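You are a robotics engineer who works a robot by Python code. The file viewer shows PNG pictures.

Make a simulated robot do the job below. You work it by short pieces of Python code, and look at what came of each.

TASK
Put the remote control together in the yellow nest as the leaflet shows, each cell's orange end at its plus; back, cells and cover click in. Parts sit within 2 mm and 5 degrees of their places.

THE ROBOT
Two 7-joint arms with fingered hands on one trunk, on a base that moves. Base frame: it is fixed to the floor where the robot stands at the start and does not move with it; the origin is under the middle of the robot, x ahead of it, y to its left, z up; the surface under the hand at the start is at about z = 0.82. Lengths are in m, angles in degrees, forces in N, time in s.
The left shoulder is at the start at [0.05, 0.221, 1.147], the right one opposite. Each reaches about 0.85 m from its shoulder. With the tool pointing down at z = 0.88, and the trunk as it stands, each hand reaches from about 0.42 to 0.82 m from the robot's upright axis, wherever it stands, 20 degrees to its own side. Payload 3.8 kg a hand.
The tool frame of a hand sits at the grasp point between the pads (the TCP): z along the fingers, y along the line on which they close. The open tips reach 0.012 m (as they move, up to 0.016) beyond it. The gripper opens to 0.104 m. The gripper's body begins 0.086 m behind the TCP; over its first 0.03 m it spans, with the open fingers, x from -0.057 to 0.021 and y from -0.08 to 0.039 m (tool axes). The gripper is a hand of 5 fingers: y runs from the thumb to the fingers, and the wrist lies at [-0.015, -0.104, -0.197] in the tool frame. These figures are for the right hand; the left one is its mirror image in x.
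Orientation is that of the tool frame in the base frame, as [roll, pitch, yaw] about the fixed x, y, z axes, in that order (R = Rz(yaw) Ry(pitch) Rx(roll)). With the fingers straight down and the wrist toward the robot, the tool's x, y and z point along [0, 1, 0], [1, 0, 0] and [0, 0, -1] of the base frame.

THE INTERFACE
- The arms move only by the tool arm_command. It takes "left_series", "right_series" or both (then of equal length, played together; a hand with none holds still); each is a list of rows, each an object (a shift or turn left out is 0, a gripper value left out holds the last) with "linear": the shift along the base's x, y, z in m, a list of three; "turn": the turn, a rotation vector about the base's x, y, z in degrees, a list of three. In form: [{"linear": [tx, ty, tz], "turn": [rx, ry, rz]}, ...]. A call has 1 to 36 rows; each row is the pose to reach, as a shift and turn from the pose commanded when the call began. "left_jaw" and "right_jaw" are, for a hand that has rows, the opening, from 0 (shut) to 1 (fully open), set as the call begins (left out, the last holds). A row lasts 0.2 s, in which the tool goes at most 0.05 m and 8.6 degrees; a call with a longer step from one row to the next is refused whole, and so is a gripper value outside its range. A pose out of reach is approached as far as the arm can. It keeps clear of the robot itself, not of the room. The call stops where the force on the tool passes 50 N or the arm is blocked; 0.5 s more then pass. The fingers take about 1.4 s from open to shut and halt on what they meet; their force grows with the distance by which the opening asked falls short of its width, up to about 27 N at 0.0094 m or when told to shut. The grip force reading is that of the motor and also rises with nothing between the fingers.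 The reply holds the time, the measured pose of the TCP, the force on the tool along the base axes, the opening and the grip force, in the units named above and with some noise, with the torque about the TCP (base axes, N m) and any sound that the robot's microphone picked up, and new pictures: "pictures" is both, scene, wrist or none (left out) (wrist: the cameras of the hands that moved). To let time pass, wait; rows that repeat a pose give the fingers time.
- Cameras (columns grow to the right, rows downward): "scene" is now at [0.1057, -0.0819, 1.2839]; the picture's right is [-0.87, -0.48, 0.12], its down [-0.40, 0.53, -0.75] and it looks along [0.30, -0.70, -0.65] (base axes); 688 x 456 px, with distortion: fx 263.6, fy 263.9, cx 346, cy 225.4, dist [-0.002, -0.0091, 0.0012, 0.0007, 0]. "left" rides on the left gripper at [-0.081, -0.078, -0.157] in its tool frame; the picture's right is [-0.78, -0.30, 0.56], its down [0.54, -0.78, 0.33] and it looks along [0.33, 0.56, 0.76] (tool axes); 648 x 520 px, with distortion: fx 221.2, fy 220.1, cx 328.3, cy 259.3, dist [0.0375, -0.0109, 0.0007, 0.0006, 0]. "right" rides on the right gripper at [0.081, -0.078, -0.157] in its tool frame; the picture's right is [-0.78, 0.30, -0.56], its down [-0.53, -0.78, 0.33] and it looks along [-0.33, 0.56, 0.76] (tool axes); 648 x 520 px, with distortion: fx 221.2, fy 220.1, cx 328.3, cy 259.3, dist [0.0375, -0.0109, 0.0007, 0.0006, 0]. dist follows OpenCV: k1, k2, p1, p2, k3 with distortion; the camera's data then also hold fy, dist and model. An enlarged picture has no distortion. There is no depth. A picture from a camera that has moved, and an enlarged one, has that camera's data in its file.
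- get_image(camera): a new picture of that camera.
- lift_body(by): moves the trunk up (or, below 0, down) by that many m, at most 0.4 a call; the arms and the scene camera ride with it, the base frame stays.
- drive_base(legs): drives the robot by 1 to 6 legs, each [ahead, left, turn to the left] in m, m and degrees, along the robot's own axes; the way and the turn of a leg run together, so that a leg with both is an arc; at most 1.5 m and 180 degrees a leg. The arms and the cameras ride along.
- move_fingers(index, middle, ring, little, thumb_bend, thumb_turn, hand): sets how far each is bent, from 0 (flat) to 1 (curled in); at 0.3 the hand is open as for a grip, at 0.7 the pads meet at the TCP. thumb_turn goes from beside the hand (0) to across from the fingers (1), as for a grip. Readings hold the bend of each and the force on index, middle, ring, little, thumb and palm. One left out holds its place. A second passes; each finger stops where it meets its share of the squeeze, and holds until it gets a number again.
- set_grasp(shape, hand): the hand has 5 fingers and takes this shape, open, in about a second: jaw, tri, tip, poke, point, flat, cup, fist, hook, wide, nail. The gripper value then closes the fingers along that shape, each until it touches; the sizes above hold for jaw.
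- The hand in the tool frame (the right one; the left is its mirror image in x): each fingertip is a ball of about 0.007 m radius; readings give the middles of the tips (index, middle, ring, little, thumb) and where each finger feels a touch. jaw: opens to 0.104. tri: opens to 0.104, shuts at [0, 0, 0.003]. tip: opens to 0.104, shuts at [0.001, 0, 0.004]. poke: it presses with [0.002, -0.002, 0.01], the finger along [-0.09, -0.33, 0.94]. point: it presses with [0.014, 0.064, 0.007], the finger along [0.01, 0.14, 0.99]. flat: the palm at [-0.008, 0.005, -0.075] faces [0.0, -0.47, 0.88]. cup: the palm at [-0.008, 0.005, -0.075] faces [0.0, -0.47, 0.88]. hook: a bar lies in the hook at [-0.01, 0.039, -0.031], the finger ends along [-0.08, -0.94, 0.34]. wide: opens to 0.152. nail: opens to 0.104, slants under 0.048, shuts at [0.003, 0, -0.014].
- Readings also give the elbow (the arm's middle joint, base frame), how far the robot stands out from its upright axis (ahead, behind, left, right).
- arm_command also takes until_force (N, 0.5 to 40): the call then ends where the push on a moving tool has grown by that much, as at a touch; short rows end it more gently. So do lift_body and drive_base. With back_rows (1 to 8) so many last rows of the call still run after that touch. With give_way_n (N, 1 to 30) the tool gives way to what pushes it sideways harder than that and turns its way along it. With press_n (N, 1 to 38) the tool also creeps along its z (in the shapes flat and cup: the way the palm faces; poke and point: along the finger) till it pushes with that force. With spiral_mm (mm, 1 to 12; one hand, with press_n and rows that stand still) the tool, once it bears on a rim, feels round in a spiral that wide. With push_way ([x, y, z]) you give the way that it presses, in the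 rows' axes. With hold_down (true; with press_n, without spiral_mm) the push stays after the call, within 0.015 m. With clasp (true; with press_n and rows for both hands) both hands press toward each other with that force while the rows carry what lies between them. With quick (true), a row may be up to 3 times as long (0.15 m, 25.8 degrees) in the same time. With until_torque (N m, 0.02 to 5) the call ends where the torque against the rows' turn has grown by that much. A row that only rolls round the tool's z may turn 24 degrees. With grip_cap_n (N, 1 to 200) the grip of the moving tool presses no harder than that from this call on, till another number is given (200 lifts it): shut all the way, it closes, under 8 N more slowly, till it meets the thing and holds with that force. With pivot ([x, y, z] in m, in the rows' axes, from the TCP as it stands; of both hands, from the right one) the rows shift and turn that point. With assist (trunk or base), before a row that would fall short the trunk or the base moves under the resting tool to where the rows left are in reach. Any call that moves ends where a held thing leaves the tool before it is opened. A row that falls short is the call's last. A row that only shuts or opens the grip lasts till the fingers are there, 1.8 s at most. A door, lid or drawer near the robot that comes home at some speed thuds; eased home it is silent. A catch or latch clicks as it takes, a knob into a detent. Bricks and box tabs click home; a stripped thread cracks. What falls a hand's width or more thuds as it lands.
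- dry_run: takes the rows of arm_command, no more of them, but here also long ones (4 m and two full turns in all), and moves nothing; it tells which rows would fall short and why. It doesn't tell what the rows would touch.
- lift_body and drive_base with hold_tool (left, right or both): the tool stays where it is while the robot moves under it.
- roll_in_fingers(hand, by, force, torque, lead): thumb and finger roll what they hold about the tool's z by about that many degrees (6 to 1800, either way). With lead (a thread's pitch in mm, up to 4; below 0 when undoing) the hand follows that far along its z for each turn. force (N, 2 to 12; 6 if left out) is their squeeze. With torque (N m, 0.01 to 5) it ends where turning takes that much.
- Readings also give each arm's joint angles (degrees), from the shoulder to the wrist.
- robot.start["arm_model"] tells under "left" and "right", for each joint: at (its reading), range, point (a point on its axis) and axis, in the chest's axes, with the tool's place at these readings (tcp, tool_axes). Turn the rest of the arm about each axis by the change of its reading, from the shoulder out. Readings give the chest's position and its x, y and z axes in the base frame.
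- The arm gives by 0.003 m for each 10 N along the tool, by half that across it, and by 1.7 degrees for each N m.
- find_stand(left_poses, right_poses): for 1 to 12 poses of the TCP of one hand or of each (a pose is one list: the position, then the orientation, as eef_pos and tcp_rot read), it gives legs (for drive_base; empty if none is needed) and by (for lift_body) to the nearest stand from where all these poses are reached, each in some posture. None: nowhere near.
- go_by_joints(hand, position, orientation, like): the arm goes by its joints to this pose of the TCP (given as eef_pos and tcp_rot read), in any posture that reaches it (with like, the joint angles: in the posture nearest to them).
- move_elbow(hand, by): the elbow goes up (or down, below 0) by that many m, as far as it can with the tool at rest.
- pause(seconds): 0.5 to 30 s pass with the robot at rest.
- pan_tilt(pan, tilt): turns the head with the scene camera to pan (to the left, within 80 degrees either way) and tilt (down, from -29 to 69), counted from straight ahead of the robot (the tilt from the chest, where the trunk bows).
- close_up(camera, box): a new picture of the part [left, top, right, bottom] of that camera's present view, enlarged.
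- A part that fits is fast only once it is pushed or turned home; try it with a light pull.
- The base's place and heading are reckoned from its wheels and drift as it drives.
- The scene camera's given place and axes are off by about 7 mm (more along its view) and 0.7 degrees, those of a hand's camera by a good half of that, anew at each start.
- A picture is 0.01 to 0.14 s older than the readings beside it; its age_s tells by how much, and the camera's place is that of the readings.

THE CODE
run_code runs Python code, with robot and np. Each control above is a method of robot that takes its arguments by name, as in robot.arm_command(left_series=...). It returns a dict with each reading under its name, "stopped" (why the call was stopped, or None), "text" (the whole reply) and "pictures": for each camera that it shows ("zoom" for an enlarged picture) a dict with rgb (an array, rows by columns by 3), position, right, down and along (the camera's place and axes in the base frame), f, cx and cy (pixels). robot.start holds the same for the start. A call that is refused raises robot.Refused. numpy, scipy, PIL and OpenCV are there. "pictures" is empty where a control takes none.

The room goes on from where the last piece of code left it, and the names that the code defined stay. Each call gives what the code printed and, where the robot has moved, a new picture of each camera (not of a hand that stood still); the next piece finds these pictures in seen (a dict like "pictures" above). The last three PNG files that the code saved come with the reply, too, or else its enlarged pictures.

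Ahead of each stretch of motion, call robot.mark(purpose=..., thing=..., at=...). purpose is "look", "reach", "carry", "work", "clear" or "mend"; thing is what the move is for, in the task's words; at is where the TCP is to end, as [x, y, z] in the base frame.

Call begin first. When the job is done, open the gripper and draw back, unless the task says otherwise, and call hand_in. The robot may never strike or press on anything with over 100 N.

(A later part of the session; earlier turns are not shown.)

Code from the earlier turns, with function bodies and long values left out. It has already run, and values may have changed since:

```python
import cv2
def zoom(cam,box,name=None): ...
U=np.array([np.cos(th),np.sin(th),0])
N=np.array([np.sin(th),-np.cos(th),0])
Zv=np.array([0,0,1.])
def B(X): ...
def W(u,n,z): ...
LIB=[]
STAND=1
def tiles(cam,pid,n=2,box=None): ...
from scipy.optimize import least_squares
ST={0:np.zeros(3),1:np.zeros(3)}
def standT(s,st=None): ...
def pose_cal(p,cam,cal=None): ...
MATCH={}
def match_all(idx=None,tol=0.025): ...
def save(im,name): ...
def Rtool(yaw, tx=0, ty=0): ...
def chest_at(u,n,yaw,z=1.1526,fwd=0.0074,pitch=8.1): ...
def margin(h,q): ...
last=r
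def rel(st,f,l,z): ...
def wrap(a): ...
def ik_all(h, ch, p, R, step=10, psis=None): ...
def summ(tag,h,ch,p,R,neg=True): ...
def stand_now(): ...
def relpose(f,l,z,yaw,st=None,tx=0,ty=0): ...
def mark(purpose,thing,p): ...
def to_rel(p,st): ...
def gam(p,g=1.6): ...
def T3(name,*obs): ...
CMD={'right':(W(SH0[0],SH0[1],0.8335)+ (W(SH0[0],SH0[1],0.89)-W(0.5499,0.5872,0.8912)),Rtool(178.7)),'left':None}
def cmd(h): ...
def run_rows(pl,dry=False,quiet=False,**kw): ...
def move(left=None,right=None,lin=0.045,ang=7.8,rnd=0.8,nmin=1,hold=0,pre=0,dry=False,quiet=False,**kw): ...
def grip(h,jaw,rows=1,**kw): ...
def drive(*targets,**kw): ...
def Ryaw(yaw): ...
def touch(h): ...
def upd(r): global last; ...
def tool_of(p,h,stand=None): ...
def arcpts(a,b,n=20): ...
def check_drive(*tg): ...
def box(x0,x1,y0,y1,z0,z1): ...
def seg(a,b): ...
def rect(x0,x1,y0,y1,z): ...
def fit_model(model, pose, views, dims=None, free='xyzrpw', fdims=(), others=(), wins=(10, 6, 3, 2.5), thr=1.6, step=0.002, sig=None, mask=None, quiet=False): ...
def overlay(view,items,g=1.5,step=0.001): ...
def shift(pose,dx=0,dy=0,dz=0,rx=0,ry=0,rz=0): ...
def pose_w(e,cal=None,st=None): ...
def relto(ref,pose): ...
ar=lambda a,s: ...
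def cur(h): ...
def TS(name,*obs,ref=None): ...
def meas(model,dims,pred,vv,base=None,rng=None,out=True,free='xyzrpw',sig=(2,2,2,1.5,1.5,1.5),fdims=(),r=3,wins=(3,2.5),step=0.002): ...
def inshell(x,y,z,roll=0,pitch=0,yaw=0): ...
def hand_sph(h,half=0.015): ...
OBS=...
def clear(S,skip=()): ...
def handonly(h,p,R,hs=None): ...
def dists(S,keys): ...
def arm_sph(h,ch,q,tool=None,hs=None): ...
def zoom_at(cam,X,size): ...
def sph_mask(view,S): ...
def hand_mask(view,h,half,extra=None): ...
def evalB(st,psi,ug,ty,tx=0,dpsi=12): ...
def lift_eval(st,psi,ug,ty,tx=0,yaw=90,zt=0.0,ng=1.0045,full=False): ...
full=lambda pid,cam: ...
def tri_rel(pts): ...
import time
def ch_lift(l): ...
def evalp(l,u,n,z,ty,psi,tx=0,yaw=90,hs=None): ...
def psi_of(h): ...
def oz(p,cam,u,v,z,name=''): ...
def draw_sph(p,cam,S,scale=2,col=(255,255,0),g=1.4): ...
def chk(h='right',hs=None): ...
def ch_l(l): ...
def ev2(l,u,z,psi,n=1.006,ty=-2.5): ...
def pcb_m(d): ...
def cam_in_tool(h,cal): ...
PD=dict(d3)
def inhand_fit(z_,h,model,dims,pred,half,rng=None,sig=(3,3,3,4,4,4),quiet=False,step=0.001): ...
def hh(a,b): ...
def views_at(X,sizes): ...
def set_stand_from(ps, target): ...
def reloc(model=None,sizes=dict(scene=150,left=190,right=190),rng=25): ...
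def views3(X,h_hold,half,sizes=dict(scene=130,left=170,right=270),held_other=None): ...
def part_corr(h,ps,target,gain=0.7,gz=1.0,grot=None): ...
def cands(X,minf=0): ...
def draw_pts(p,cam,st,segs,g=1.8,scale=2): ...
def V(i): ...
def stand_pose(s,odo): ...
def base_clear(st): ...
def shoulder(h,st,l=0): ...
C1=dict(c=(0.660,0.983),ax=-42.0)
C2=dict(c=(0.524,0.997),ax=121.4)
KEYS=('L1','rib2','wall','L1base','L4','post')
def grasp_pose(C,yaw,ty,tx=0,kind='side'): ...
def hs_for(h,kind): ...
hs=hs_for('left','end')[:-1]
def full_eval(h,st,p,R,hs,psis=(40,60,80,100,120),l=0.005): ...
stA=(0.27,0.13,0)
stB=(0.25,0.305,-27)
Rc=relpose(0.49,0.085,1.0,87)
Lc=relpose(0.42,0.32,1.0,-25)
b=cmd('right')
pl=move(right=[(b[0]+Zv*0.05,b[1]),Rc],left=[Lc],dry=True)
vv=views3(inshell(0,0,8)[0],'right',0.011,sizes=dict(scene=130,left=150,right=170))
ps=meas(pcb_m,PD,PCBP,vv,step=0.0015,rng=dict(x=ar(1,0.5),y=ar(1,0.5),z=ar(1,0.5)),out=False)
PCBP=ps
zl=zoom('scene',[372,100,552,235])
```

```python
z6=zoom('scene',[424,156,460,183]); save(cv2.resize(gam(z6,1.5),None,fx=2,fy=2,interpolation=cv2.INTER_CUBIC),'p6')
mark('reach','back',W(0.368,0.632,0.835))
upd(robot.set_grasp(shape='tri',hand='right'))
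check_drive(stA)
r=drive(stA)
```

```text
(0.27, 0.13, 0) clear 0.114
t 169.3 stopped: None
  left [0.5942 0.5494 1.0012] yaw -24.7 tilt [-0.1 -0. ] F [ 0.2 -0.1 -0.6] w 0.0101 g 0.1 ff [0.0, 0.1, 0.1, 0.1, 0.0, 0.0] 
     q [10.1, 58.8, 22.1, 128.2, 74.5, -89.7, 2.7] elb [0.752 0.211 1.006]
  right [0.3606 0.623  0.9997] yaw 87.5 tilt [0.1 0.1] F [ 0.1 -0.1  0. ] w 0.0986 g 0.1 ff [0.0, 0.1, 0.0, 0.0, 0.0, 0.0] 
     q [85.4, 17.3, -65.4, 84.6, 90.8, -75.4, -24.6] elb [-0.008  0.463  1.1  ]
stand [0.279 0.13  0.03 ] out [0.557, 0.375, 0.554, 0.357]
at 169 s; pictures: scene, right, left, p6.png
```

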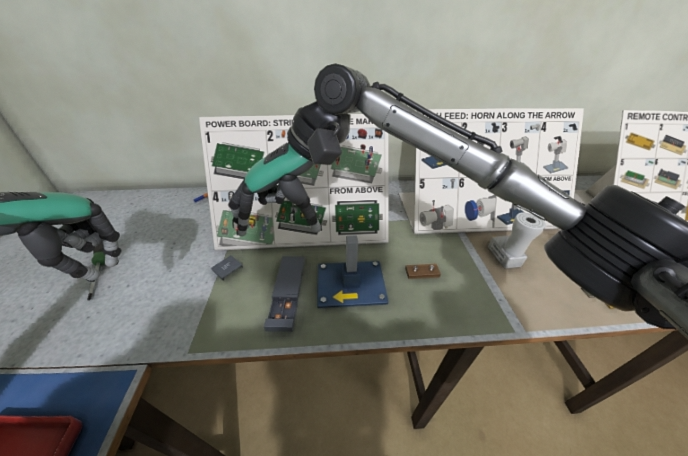

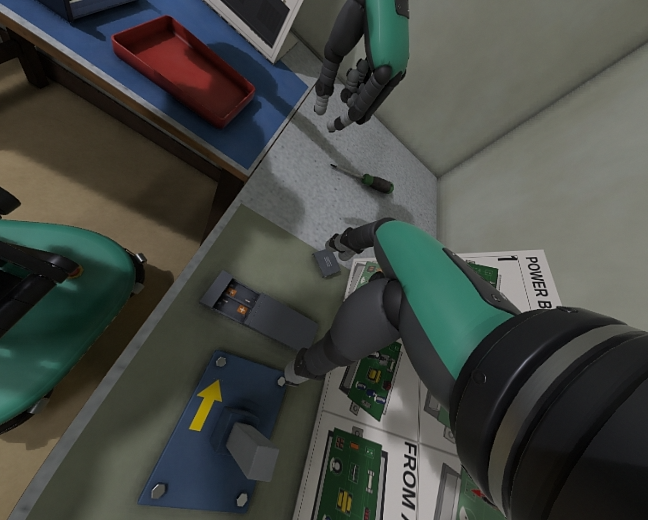

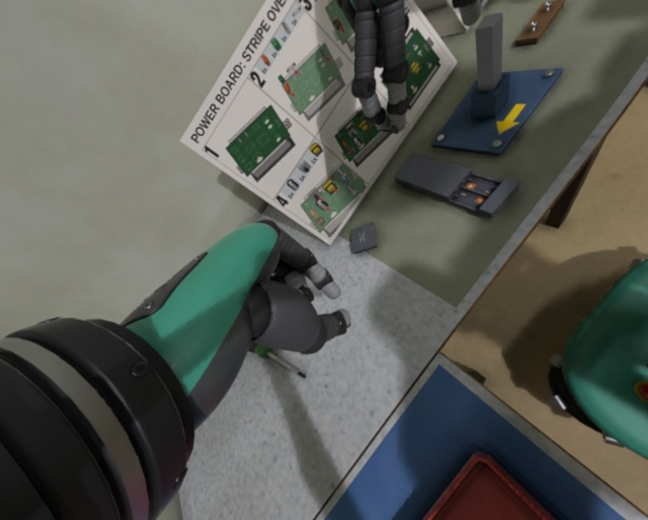

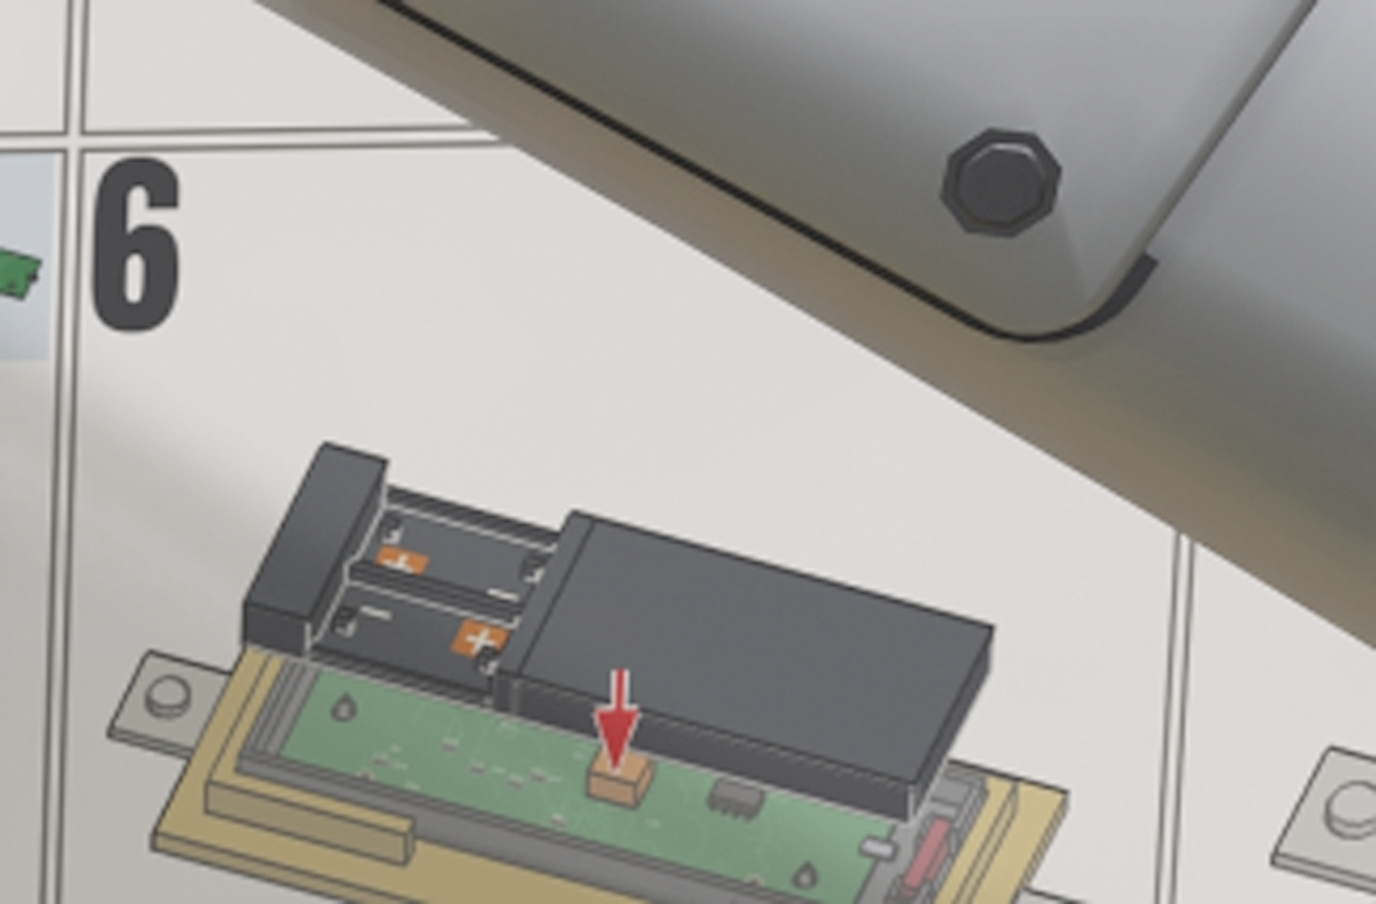

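```python
def solve_stand(s=None,maxper=60):
    s=STAND if s is None else s; O1=[];D1=[];O2=[];D2=[];F=[]
    rng=np.random.default_rng(0)
    for (i,j),m in MATCH.items():
        if m is None or (LIB[i]['stand']==s)==(LIB[j]['stand']==s): continue
        a,b,ia,ib=(i,j,*m) if LIB[j]['stand']==s else (j,i,m[1],m[0]); k=rng.permutation(len(ia))[:maxper]
        R1,t1=pose_w(LIB[a]); R2,t2=pose_cal(LIB[b]['p'],LIB[b]['cam'])
        O1.append(np.tile(t1,(len(k),1)));D1.append(LIB[a]['rays'][ia[k]]@R1.T);O2.append(np.tile(t2,(len(k),1)));D2.append(LIB[b]['rays'][ib[k]]@R2.T)
    O1,D1,O2,D2=map(np.vstack,(O1,D1,O2,D2)); x0=ST[s].copy()
    def res(x):
        Rs,ts=standT(s,{s:x0+x*[1e-3,1e-3,2e-3]}); o2=O2@Rs.T+ts; d2=D2@Rs.T; n=np.cross(D1,d2); nn=np.linalg.norm(n,axis=1)
        return np.r_[((o2-O1)*n).sum(1)/np.maximum(nn,0.15)*1000,x/15]
    x=np.zeros(3)
    for fs in (4,1): o=least_squares(res,x,loss='cauchy',f_scale=fs); x=o.x
    ST[s]=x0+x*[1e-3,1e-3,2e-3]; CMD.update(left=None,right=None); print('n',len(O1),'shift',x[:2].round(1),'deg',np.degrees(x[2]*2e-3).round(2),'med mm',np.median(np.abs(o.fun)).round(2),'stand',np.round(stand_now(),4))
t0=time.time(); n0=len(LIB)
tiles('scene','sA',2,box=(190,110,420,340)); tiles('scene','sA',1,box=(410,105,590,280))
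tiles('left','lA',2,box=(180,0,570,260)); tiles('right','rA',1,box=(130,250,460,520))
match_all(tol=0.04); solve_stand(); print(time.time()-t0)
Xb=W(0.368,0.632,0.826)
vb=views_at(Xb,dict(scene=140,left=150,right=150))
ims=[cv2.copyMakeBorder(gam(v[0],1.9),0,520-v[0]['rgb'].shape[0],0,688-v[0]['rgb'].shape[1],0) for v in vb]
for a,nm in zip(ims,'abc'): save(cv2.resize(a,None,fx=2,fy=2,interpolation=cv2.INTER_CUBIC),nm)
```

```text
n 6316 shift [-2.5 -1.6] deg -0.49 med mm 0.63 stand [ 0.2761  0.1309 -0.4598]
14.347890377044678
at 169 s; pictures: a.png, b.png, c.png
```

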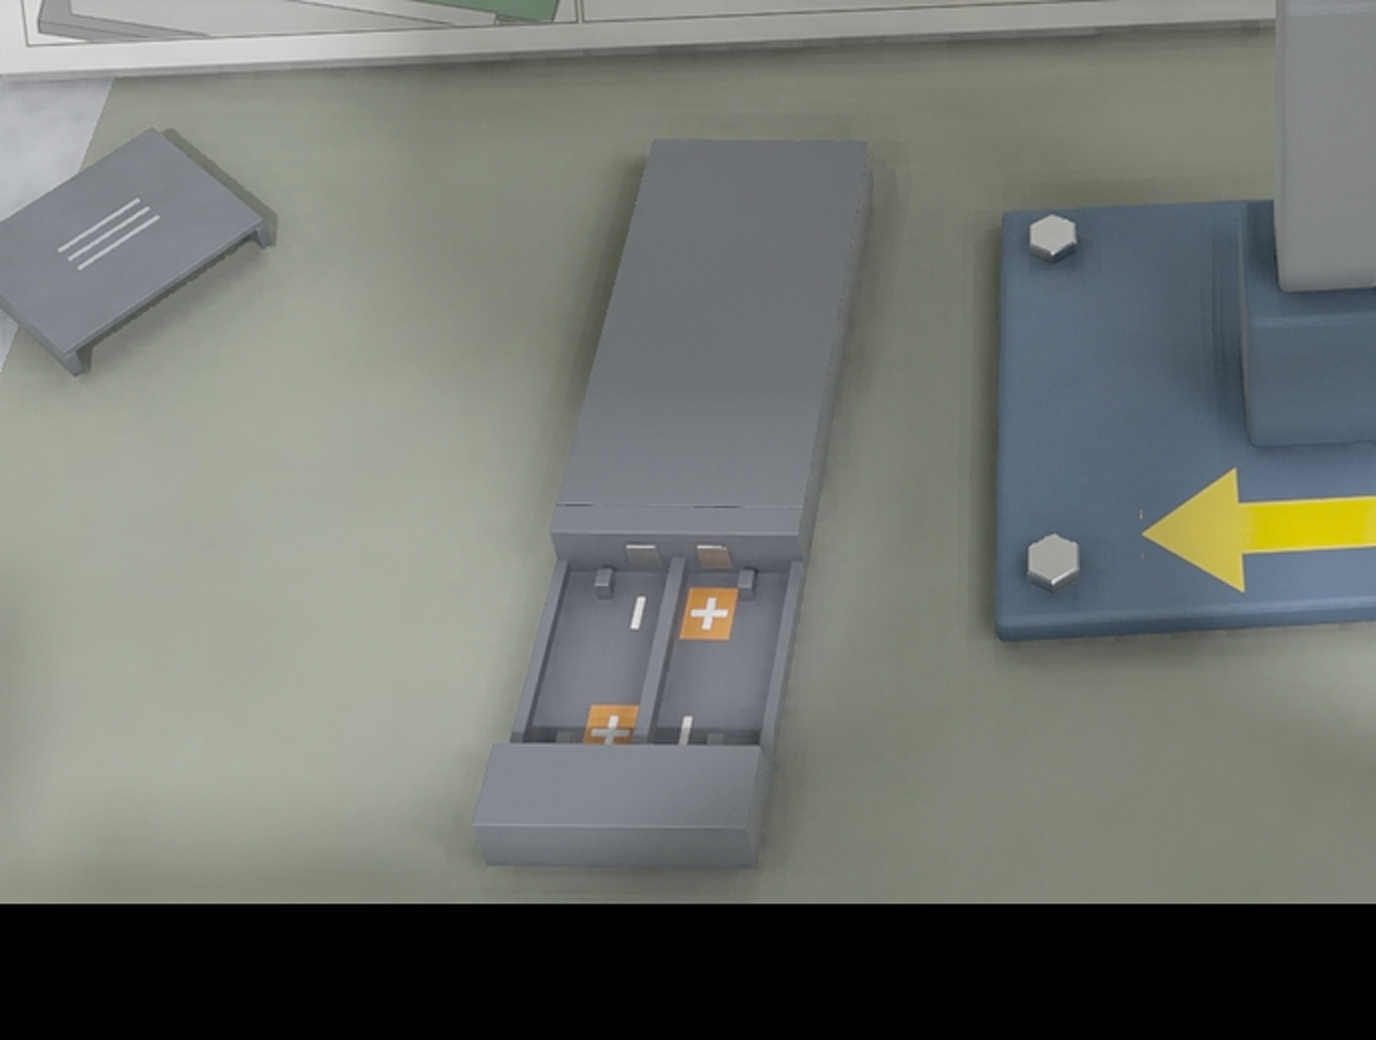

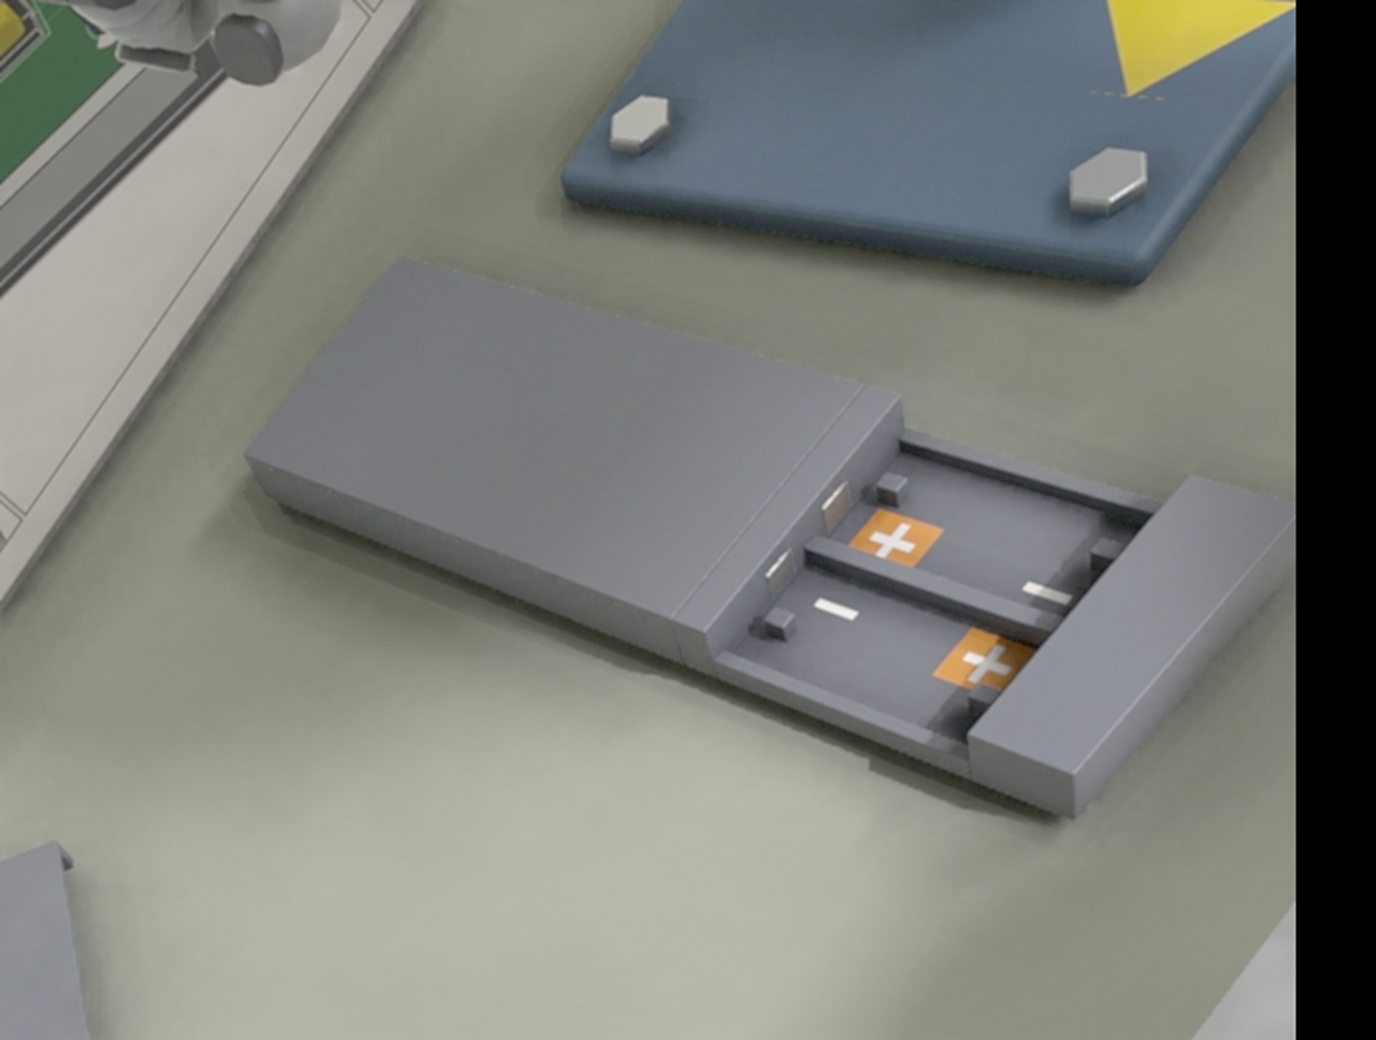

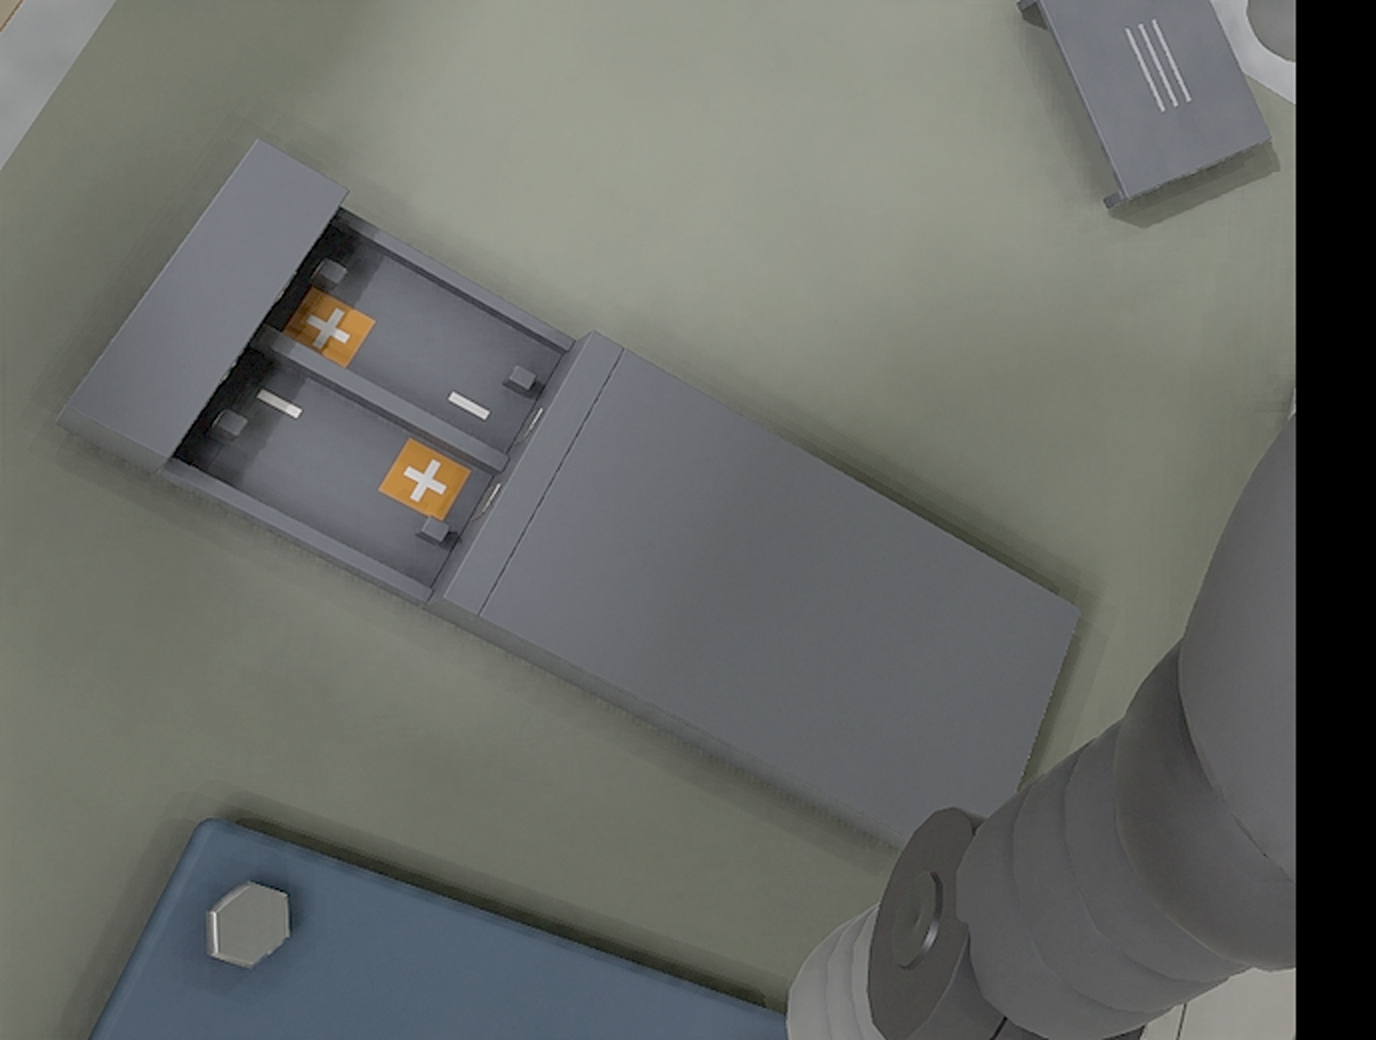

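```python
def T2(name,vv,*uvs,ref=None):
    obs=[(*v,(q[0]-0.5)/2,(q[1]-0.5)/2) for v,q in zip(vv,uvs) if q is not None]
    return TS(name,*obs,ref=ref) if ref is not None else T3(name,*obs)
a1=T2('tail+u',vb,(474,825),(1075,773),(259,140)); a2=T2('tail-u',vb,(746,826),None,(72,408))
a3=T2('far+u',vb,(654,139),(246,455),(1081,610)); a4=T2('far-u',vb,(867,142),(402,258),None)
cb=(a1+a2+a3+a4)/4; d=(a3+a4-a1-a2)/2; yb=np.degrees(np.arctan2(d[0],d[1])); print(cb,yb,np.linalg.norm(d))
def back_m(d):
    L,Wd,H,x0,x1,hs_,hf,hd=d['L'],d['Wd'],d['H'],d['x0'],d['x1'],d['hs'],d['hf'],d['hd']
    S=rect(-L,x0,-Wd,Wd,H)+rect(x1,L,-Wd,Wd,H)+rect(-L,L,-Wd,Wd,0)+[seg((x,y,0),(x,y,H)) for x in (-L,L) for y in (-Wd,Wd)]
    Bx=[box(-L,x0,-Wd,Wd,0,H),box(x1,L,-Wd,Wd,0,H),box(x0,x1,-Wd,Wd,0,hf),box(x0,x1,-d['td'],d['td'],hf,hd)]
    for b in (1,-1):
        S+=[seg((x0,b*Wd,hs_),(x1,b*Wd,hs_)),seg((x0,b*(Wd-d['ts']),hs_),(x1,b*(Wd-d['ts']),hs_)),seg((x0,b*d['td'],hd),(x1,b*d['td'],hd))]
        Bx.append(box(x0,x1,*sorted((b*Wd,b*(Wd-d['ts']))),0,hs_))
        cx=d['px1'] if b<0 else d['px0']
    return S,Bx
BK=(W(cb[0],cb[1],cb[2]-0.011),Ryaw(yb))
for nm,q in (('bay near +u',((495,744),(970,735),(349,189))),('bay near -u',((760,746),(1193,476),(170,457))),('bay far +u',((552,533),(705,630),(592,331))),('bay far -u',((798,536),(902,396),(446,596))),
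  ('tail bottom +u',((489,864),(1074,817),None)),('tail bottom -u',((756,866),None,(57,425))),('side top +u',((558,562),(717,665),None)),('side top -u',((803,563),(904,428),(426,602))),
  ('plus far',((709,613),(893,540),(425,480))),('plus near',((611,732),(988,663),(328,327))),('minus far',((638,612),(836,608),(468,405))),('blk far +u',((604,575),(781,620),(521,377))),('blk far -u',((747,576),(893,484),(434,529))),('blk near -u',((715,738),(1106,550),(230,423))),
  ('divider',((677,560),(812,543),(505,461))),('contact +u',((643,557),(780,572),None)),('contact -u',((714,556),(837,506),None))):
    T2(nm,vb,*q,ref=BK)
```

```text
tail+u [395.6 544.1 836.3] [0.6, 0.7, 0.7]
tail-u [346.9 542.3 834.2] [0.4, 0.4]
far+u [384.4 713.2 836.7] [0.6, 0.6, 0.7]
far-u [335.4 708.5 837.7] [0.2, 0.2]
[0.3656 0.627  0.8362] -3.8601593292855534 0.16806532559803433
bay near +u [-68.77  24.64  11.12] [0.4, 0.6, 0.6]
bay near -u [-68.8  -25.05  11.52] [0.5, 1.0, 0.9]
bay far +u [-22.28  24.31  11.24] [0.6, 0.3, 0.5]
bay far -u [-22.32 -24.99  11.3 ] [0.5, 0.7, 0.9]
tail bottom +u [-85.4   24.63  -1.94] [0.0, 0.0]
tail bottom -u [-83.83 -24.71  -4.45] [0.5, 0.5]
side top +u [-23.74  24.93   2.48] [0.3, 0.3]
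side top -u [-22.58 -25.08   2.46] [0.6, 0.2, 0.5]
plus far [-32.4   -7.47  -0.85] [0.7, 0.5, 0.7]
plus near [-58.83   6.92  -1.07] [0.5, 0.6, 0.6]
minus far [-32.37   6.85  -1.03] [0.6, 0.4, 0.6]
blk far +u [-27.58  14.07   3.52] [0.7, 0.7, 0.6]
blk far -u [-27.52 -14.67   3.73] [0.7, 0.7, 0.6]
blk near -u [-63.29 -14.6    3.87] [0.7, 0.6, 0.6]
divider [-23.29   0.04   3.84] [0.6, 0.6, 0.7]
contact +u [-23.56   7.19   5.21] [0.2, 0.2]
contact -u [-23.62  -7.08   5.37] [0.1, 0.1]
at 169 s; pictures: none, as the robot has not moved
```

```python
def back_m(d):
    L,Wd,H,x0,x1=d['L'],d['Wd'],d['H'],d['x0'],d['x1']; hs_,hf,hd=H-d['ds'],H-d['df'],H-d['dd']; z0=H-d['hh']
    S=rect(-L,x0,-Wd,Wd,H)+rect(x1,L,-Wd,Wd,H)+rect(-L,L,-Wd,Wd,z0)+[seg((x,y,z0),(x,y,H)) for x in (-L,L) for y in (-Wd,Wd)]
    Bx=[box(-L,x0,-Wd,Wd,z0,H),box(x1,L,-Wd,Wd,z0,H),box(x0,x1,-Wd,Wd,z0,hf),box(x0,x1,-d['td'],d['td'],hf,hd)]
    for b in (1,-1):
        S+=[seg((x0,b*Wd,hs_),(x1,b*Wd,hs_)),seg((x0,b*(Wd-d['ts']),hs_),(x1,b*(Wd-d['ts']),hs_)),seg((x0,b*d['td'],hd),(x1,b*d['td'],hd))]
        S+=[seg((x,b*Wd,hs_),(x,b*Wd,H)) for x in (x0,x1)]
        Bx.append(box(x0,x1,*sorted((b*Wd,b*(Wd-d['ts']))),z0,hs_))
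        cx=d['cx']-b*d['px']; S+=rect(cx-d['q'],cx+d['q'],b*d['py']-d['q'],b*d['py']+d['q'],hf+0.05)
        for sx in (1,-1): Bx.append(box(d['cx']+sx*18-1.8,d['cx']+sx*18+1.8,*sorted((b*12.9,b*15.9)),hf,hd))
    return S,Bx
BD=dict(L=85,Wd=25,H=13.5,x0=-68.8,x1=-22.3,ds=8.7,df=12.2,dd=7.4,hh=13.5,ts=2.5,td=1.5,cx=-45.6,px=13.2,py=7.1,q=5.0)
BK0=shift(BK,0,0,11.2-13.5)
hand_mask(vb[2],'right',0.05)
BK1,_=fit_model(back_m,BK0,vb,BD,wins=(4,3),step=0.0015)
for v in vb: 
    (t,R),_=fit_model(back_m,BK1,[v],BD,sig=(1,1,1,.1,.1,.15),wins=(3,2.5),quiet=True,step=0.0015); print(v[1],relto(BK1,(t,R)))
    Rc_,tc_=pose_w(dict(p=v[0],cam=v[1],stand=v[2])); D=BK1[1]@R.T; v[0]['_fix']=(D@Rc_,BK1[0]+D@(tc_-t))
BK2,BD2=fit_model(back_m,BK1,vb,BD,fdims=('L','Wd','x0','x1','ds','df','dd','hh','ts','td','cx','px','py','q'),wins=(3,2.5,2.5),step=0.001,sig=[1,1,1,.3,.3,.3]+[1]*14)
for v,nm in zip(vb,'abc'): save(cv2.resize(overlay(v,[(back_m(BD2),BK2)]),None,fx=1.5,fy=1.5,interpolation=cv2.INTER_NEAREST),nm)
```

```text
fit [365.5 626.5 824. ] yaw -4.04 pitch(x end up) -0.0 roll(y side up) -0.1 {} n 1903 inl 0.58 med 0.78
scene [-0.04  0.36 -0.19 -0.04  0.09  0.31]
left [-0.76  0.6   1.08  0.3   0.07  0.01]
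right [ 0.96 -0.41 -1.08 -0.   -0.02  0.25]
fit [365.5 626.5 824.1] yaw -4.02 pitch(x end up) -0.1 roll(y side up) -0.1 {'L': np.float64(85.02), 'Wd': np.float64(24.97), 'x0': np.float64(-68.52), 'x1': np.float64(-22.57), 'ds': np.float64(8.82), 'df': np.float64(12.53), 'dd': np.float64(7.64), 'hh': np.float64(14.67), 'ts': np.float64(2.38), 'td': np.float64(1.43), 'cx': np.float64(-45.17), 'px': np.float64(13.84), 'py': np.float64(7.16), 'q': np.float64(4.88)} n 2914 inl 0.93 med 0.18
at 169 s; pictures: a.png, b.png, c.png
```

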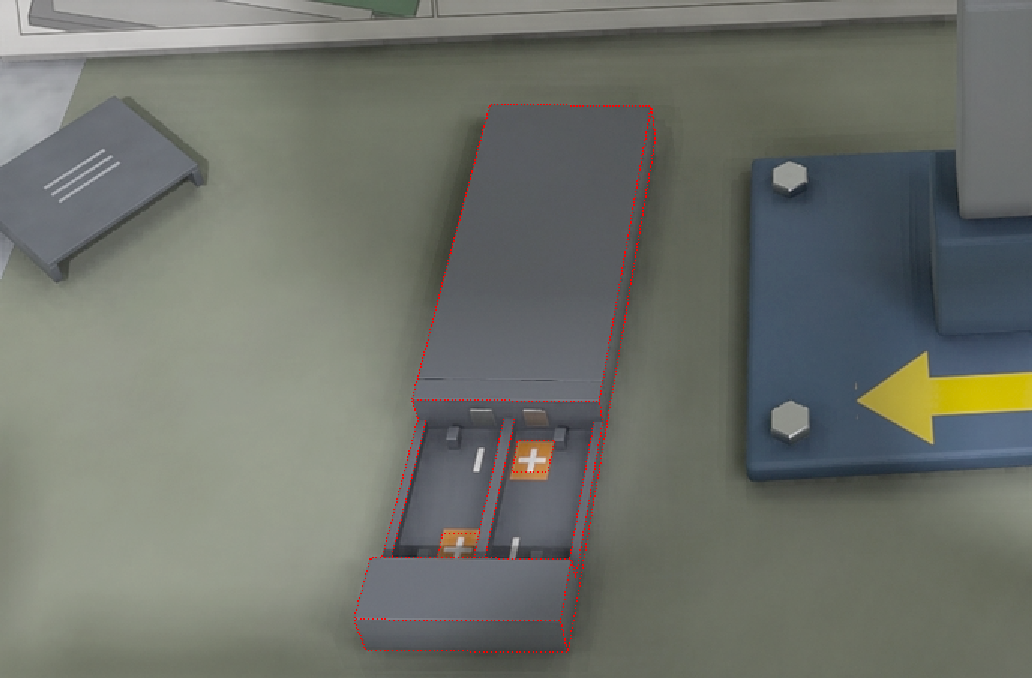

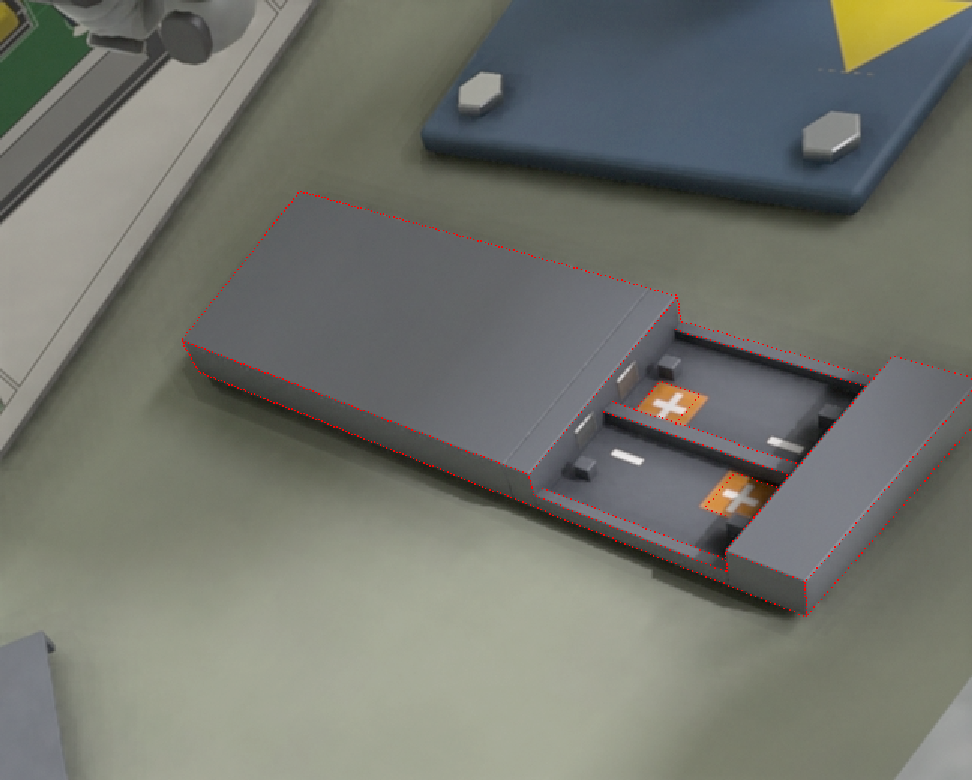

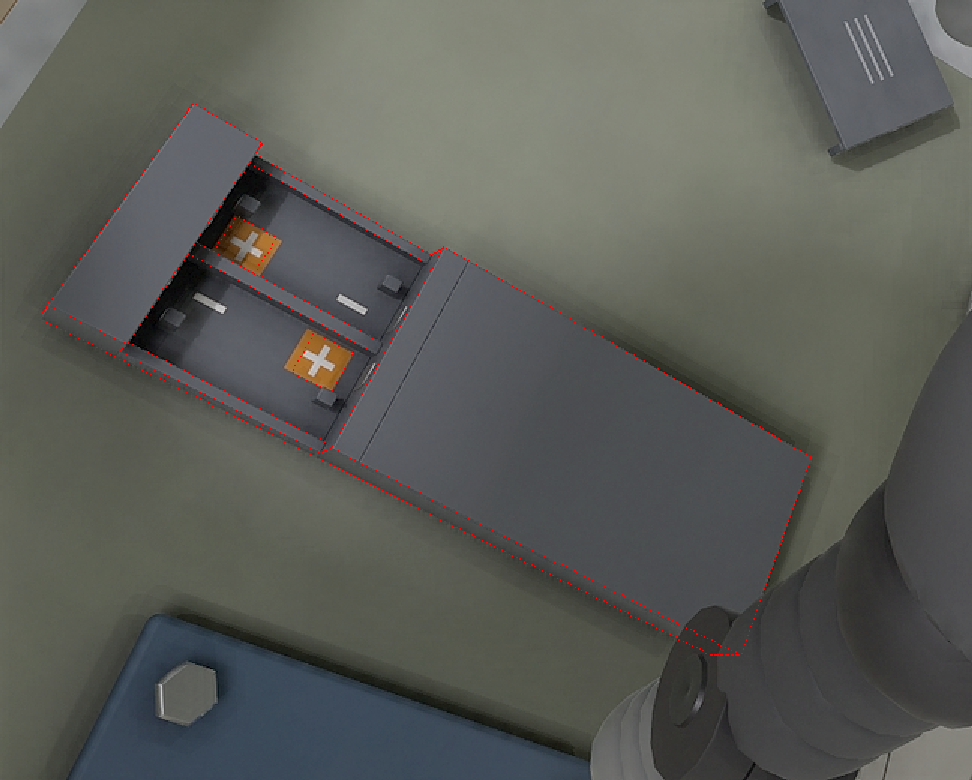

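```python
def back_m(d):
    L,Wd,H,x0,x1=d['L'],d['Wd'],d['H'],d['x0'],d['x1']; hs_,hf,hd=H-d['ds'],H-d['df'],H-d['dd']; z0=H-d['hh']
    S=rect(-L,x0,-Wd,Wd,H)+rect(x1,L,-Wd,Wd,H)+rect(-L,L,-Wd,Wd,z0)+[seg((x,y,z0),(x,y,H)) for x in (-L,L) for y in (-Wd,Wd)]
    Bx=[box(-L,x0,-Wd,Wd,z0,H),box(x1,L,-Wd,Wd,z0,H),box(x0,x1,-Wd,Wd,z0,hf),box(x0,x1,-d['td'],d['td'],hf,hd)]
    for b in (1,-1):
        S+=[seg((x0,b*Wd,hs_),(x1,b*Wd,hs_)),seg((x0,b*(Wd-d['ts']),hs_),(x1,b*(Wd-d['ts']),hs_)),seg((x0,b*d['td'],hd),(x1,b*d['td'],hd))]
        S+=[seg((x,b*Wd,hs_),(x,b*Wd,H)) for x in (x0,x1)]
        Bx.append(box(x0,x1,*sorted((b*Wd,b*(Wd-d['ts']))),z0,hs_))
        cx=d['cx']-b*d['px']; S+=rect(cx-d['qx'],cx+d['qx'],b*d['py']-d['q'],b*d['py']+d['q'],hf+0.05)
        for sx in (1,-1): Bx.append(box(d['cx']+sx*18-1.8,d['cx']+sx*18+1.8,*sorted((b*12.9,b*15.9)),hf,hd))
    return S,Bx
BD=dict(L=85,Wd=25,H=14.5,x0=-68.5,x1=-22.5,ds=8.8,df=12.5,dd=7.6,hh=14.5,ts=2.5,td=1.45,cx=-45.5,px=13.3,py=7.15,q=4.9,qx=6.3)
BK3,BD=fit_model(back_m,shift(BK2,0,0,-1),vb,BD,fdims=('x0','x1','ds','df','dd','hh','cx','px','py','q','qx'),wins=(3,2.5),step=0.001,sig=[1,1,1,.3,.3,.3]+[1]*11)
BD={k:float(v) for k,v in BD.items()}
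yb=np.degrees(np.arctan2(BK3[1][:,0]@U,BK3[1][:,0]@N))
gp=shift(BK3,-7,0,0)[0]; gp[2]=0.8342; GR=Rtool(yb+90)
print(B(gp),clear(handonly('right',gp,GR,hand_sph('right',0.035)),skip=('table',)))
r=move(right=[(gp+Zv*0.04,GR),(gp,GR)],lin=0.035,right_jaw=0.64,grip_cap_n=12)
touch('right')
zi=zoom_at('right',shift(BK3,0,0,8)[0],300); tp=tool_of(zi,'right')
IHB,psb,v_=inhand_fit(zi,'right',back_m,BD,(tp[1].T@(BK3[0]-tp[0]),tp[1].T@BK3[1]),0.033,rng=dict(x=ar(3,0.5),y=ar(3,0.5),z=ar(2,1)),sig=(3,3,3,.3,.3,1)); save(overlay(v_,[(back_m(BD),psb)]),'a')
```

```text
fit [365.5 626.5 823.1] yaw -4.03 pitch(x end up) -0.0 roll(y side up) -0.1 {'x0': np.float64(-68.5), 'x1': np.float64(-22.56), 'ds': np.float64(8.78), 'df': np.float64(12.73), 'dd': np.float64(7.65), 'hh': np.float64(14.59), 'cx': np.float64(-45.46), 'px': np.float64(13.19), 'py': np.float64(7.12), 'q': np.float64(4.94), 'qx': np.float64(5.82)} n 2962 inl 0.94 med 0.20
[0.366  0.6195 0.8342] (np.float64(0.0354945800430595), 'post', array([0.293, 0.629, 0.999]))
t 171.1 stopped: None
  right [0.3668 0.619  0.8353] yaw 86.1 tilt [-0.3 -0.1] F [-0.2 -0.5  0.5] w 0.067 g 0.0 ff [0.0, 0.0, 0.0, 0.0, 0.0, 0.0] 
     q [70.7, 16.9, -73.4, 81.8, 80.8, -60.4, -30.5] elb [-0.009  0.436  1.024]
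  > right joints allow a turn about the tool's z of: [170.0, -70.0]
right tips [[0.009, 0.0396, 0.0047], [-0.0091, 0.0402, 0.0037], [-0.0248, -0.007, -0.0553], [-0.0363, -0.0075, -0.0617], [-0.0004, -0.0413, 0.0037]] []
fit [365.  628.8 823.5] yaw -3.87 pitch(x end up) 0.3 roll(y side up) -0.1 {} n 715 inl 0.96 med 0.15
in hand [-9.  -1.1 12.5] vs pred [ 2.34 -0.42  0.44 -0.05 -0.34  0.16]
at 171 s; pictures: scene, right, a.png
```

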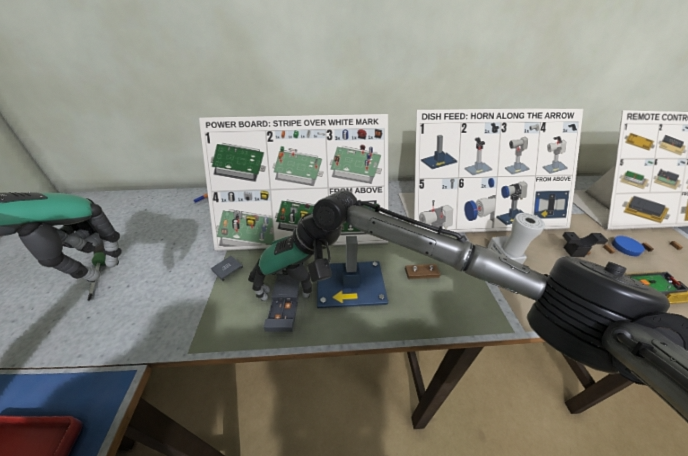

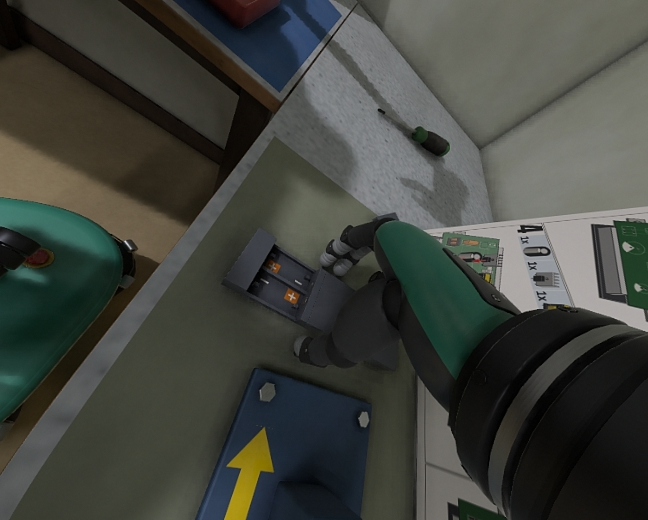

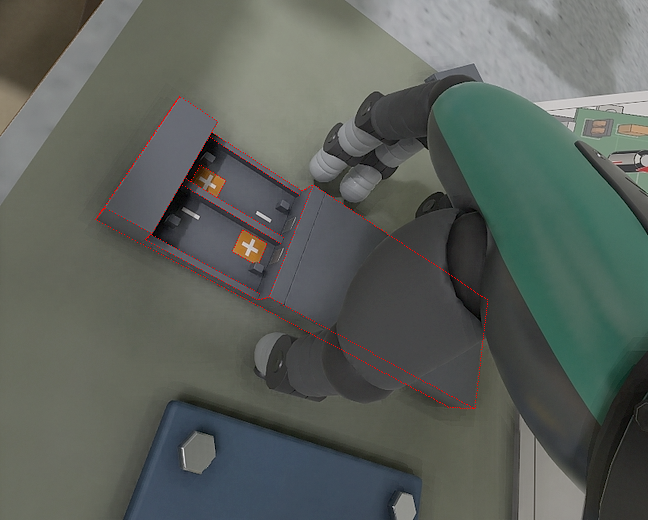

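```python
r=grip('right',0.0,grip_cap_n=12); touch('right')
if 0.04<last['right_gripper_width']<0.053:
    mark('carry','back',inshell(-9,0,30)[0])
    b=cmd('right'); r=run_rows({'right':[(b[0]+Zv*dz,b[1]) for dz in (0.004,0.012,0.024,0.036,0.044)]}); touch('right')
    zi=zoom_at('right',cur('right')[0]+W(0,-0.01,-0.005),300)
    IHB2,psb,v_=inhand_fit(zi,'right',back_m,BD,IHB,0.025,rng=dict(x=ar(2,0.5),y=ar(2,0.5),z=ar(2,1),p=ar(6,1),r=ar(3,1.5))); save(overlay(v_,[(back_m(BD),psb)]),'a')
    zl_=zoom_at('left',psb[0],130); save(gam(zl_,2.0),'b')
```

```text
t 172.8 stopped: None
  right [0.3669 0.6186 0.8353] yaw 86.0 tilt [-0.3 -0.1] F [0.1 0.7 0.1] w 0.0433 g 12.2 ff [5.9, 6.1, 0.1, 0.1, 11.9, 0.1] 
     q [70.6, 16.9, -73.4, 81.7, 80.9, -60.4, -30.6] elb [-0.009  0.436  1.024]
  > right joints allow a turn about the tool's z of: [170.0, -70.0]
right tips [[0.0097, 0.0288, 0.0041], [-0.0094, 0.0291, 0.0035], [-0.0248, -0.0071, -0.0596], [-0.0362, -0.0074, -0.067], [0.0006, -0.0309, 0.0029]] ['right_touch: [[0.0089, 0.0242, 0.0048], [-0.0088, 0.0244, 0.0043], -, -, [-0.0003, -0.0254, 0.0031]]']
t 174.6 stopped: None
  right [0.3654 0.6193 0.8788] yaw 86.0 tilt [-0.2 -0.1] F [-0.1  0.2 -1.1] w 0.043 g 12.0 ff [5.9, 6.0, 0.1, 0.1, 11.9, 0.0] 
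     q [73.9, 17.4, -71.0, 84.4, 82.2, -64.5, -27.8] elb [-0.012  0.444  1.041]
  > right joints allow a turn about the tool's z of: [170.0, -70.0]
right tips [[0.0097, 0.0288, 0.0041], [-0.0094, 0.0291, 0.0035], [-0.025, -0.0037, -0.0646], [-0.0374, -0.0058, -0.0701], [0.0006, -0.0309, 0.0029]] ['right_touch: [[0.0096, 0.0242, 0.0033], [-0.0091, 0.0242, 0.0038], -, -, [-0.0003, -0.026, 0.0027]]']
fit [363.7 627.9 867.2] yaw -4.11 pitch(x end up) 0.4 roll(y side up) -0.7 {} n 654 inl 0.96 med 0.14
in hand [-8.4 -1.3 11.9] vs pred [-0.53 -0.17  0.57 -0.43 -0.09 -0.16]
at 175 s; pictures: scene, right, a.png, b.png
```

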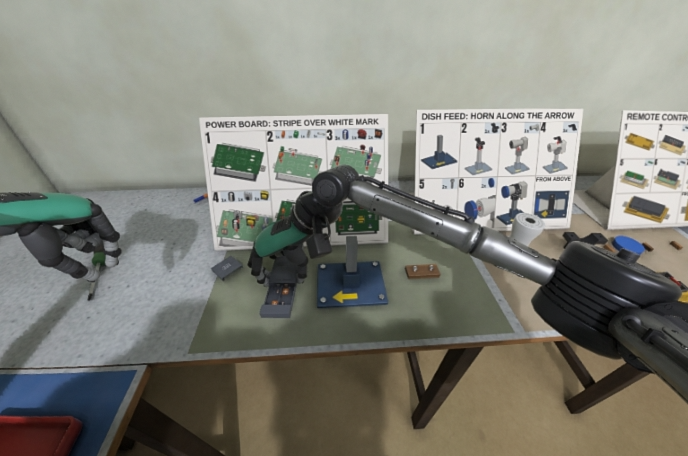

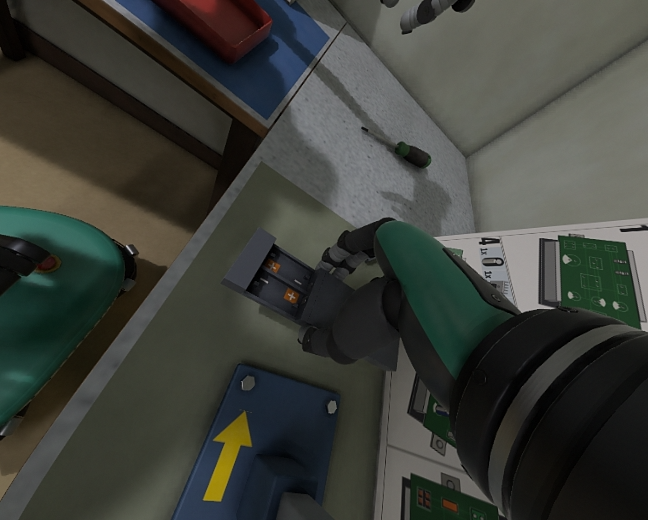

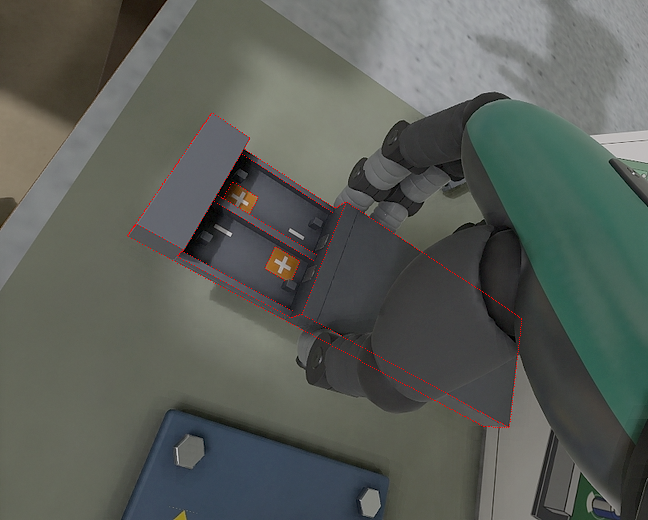

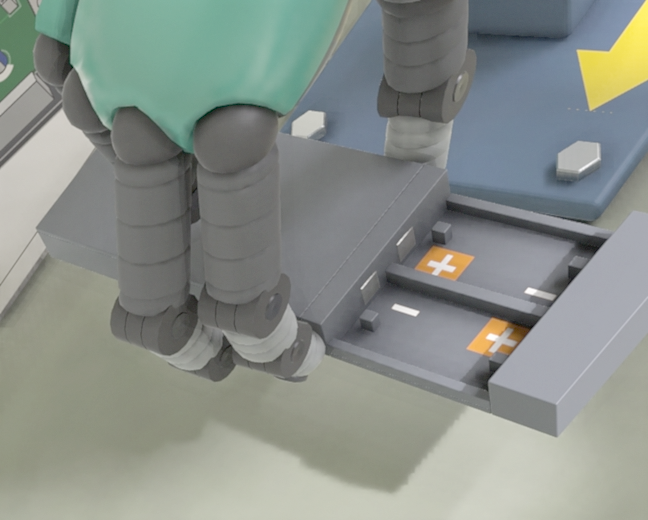

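```python
def held_sph(IH,L,Wd,H,r=0.008):
    P=np.array([[x,y,H/2] for x in np.linspace(-L+5,L-5,9) for y in (-Wd+5,Wd-5)])/1000
    return np.c_[P@IH[1].T+IH[0],np.full(len(P),r+0.002)]
HB=np.vstack([hand_sph('right',0.025),held_sph(IHB2,85,25,14.5)])
Rc=relpose(0.47,-0.02,1.01,0); Lc=relpose(0.29,0.47,1.02,-15)
b=cmd('right')
pl=move(right=[(b[0]+W(0,-0.005,0.11),Rtool(80)),Rc],left=[Lc],lin=0.04,dry=True)
print([round(1000*clear(handonly('right',*a,HB),skip=('table',))[0]) for a in pl['right']],[round(1000*clear(handonly('left',*a),skip=('table',))[0]) for a in pl['left']])
def sweep(tgs,S):
    a=stand_now(); q=np.array([to_rel(s[:3],a) for s in S]); out=[]
    for b in tgs:
        for s in arcpts(a,b,12):
            P=np.array([W(*rel(s,*x)) for x in q]); c=clear(np.c_[P,S[:,3]],skip=('table',)); out.append((round(1000*c[0]),c[1]))
        a=b
    return min(out),out[-1]
print(sweep([stB],handonly('right',*Rc,HB)),sweep([stB],handonly('left',*Lc))); check_drive(stB)
```

```text
rows 15 every row is in reach
[64, 73, 74, 68, 54, 40, 32, 33, 35, 37, 39, 41, 43, 45, 46] [252, 261, 257, 244, 231, 219, 206, 194, 182, 170, 158, 147, 136, 128, 124]
((45, 'post'), (70, 'horn')) ((54, 'L1'), (54, 'L1'))
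(0.25, 0.305, -27) clear 0.032
at 175 s; pictures: scene
```

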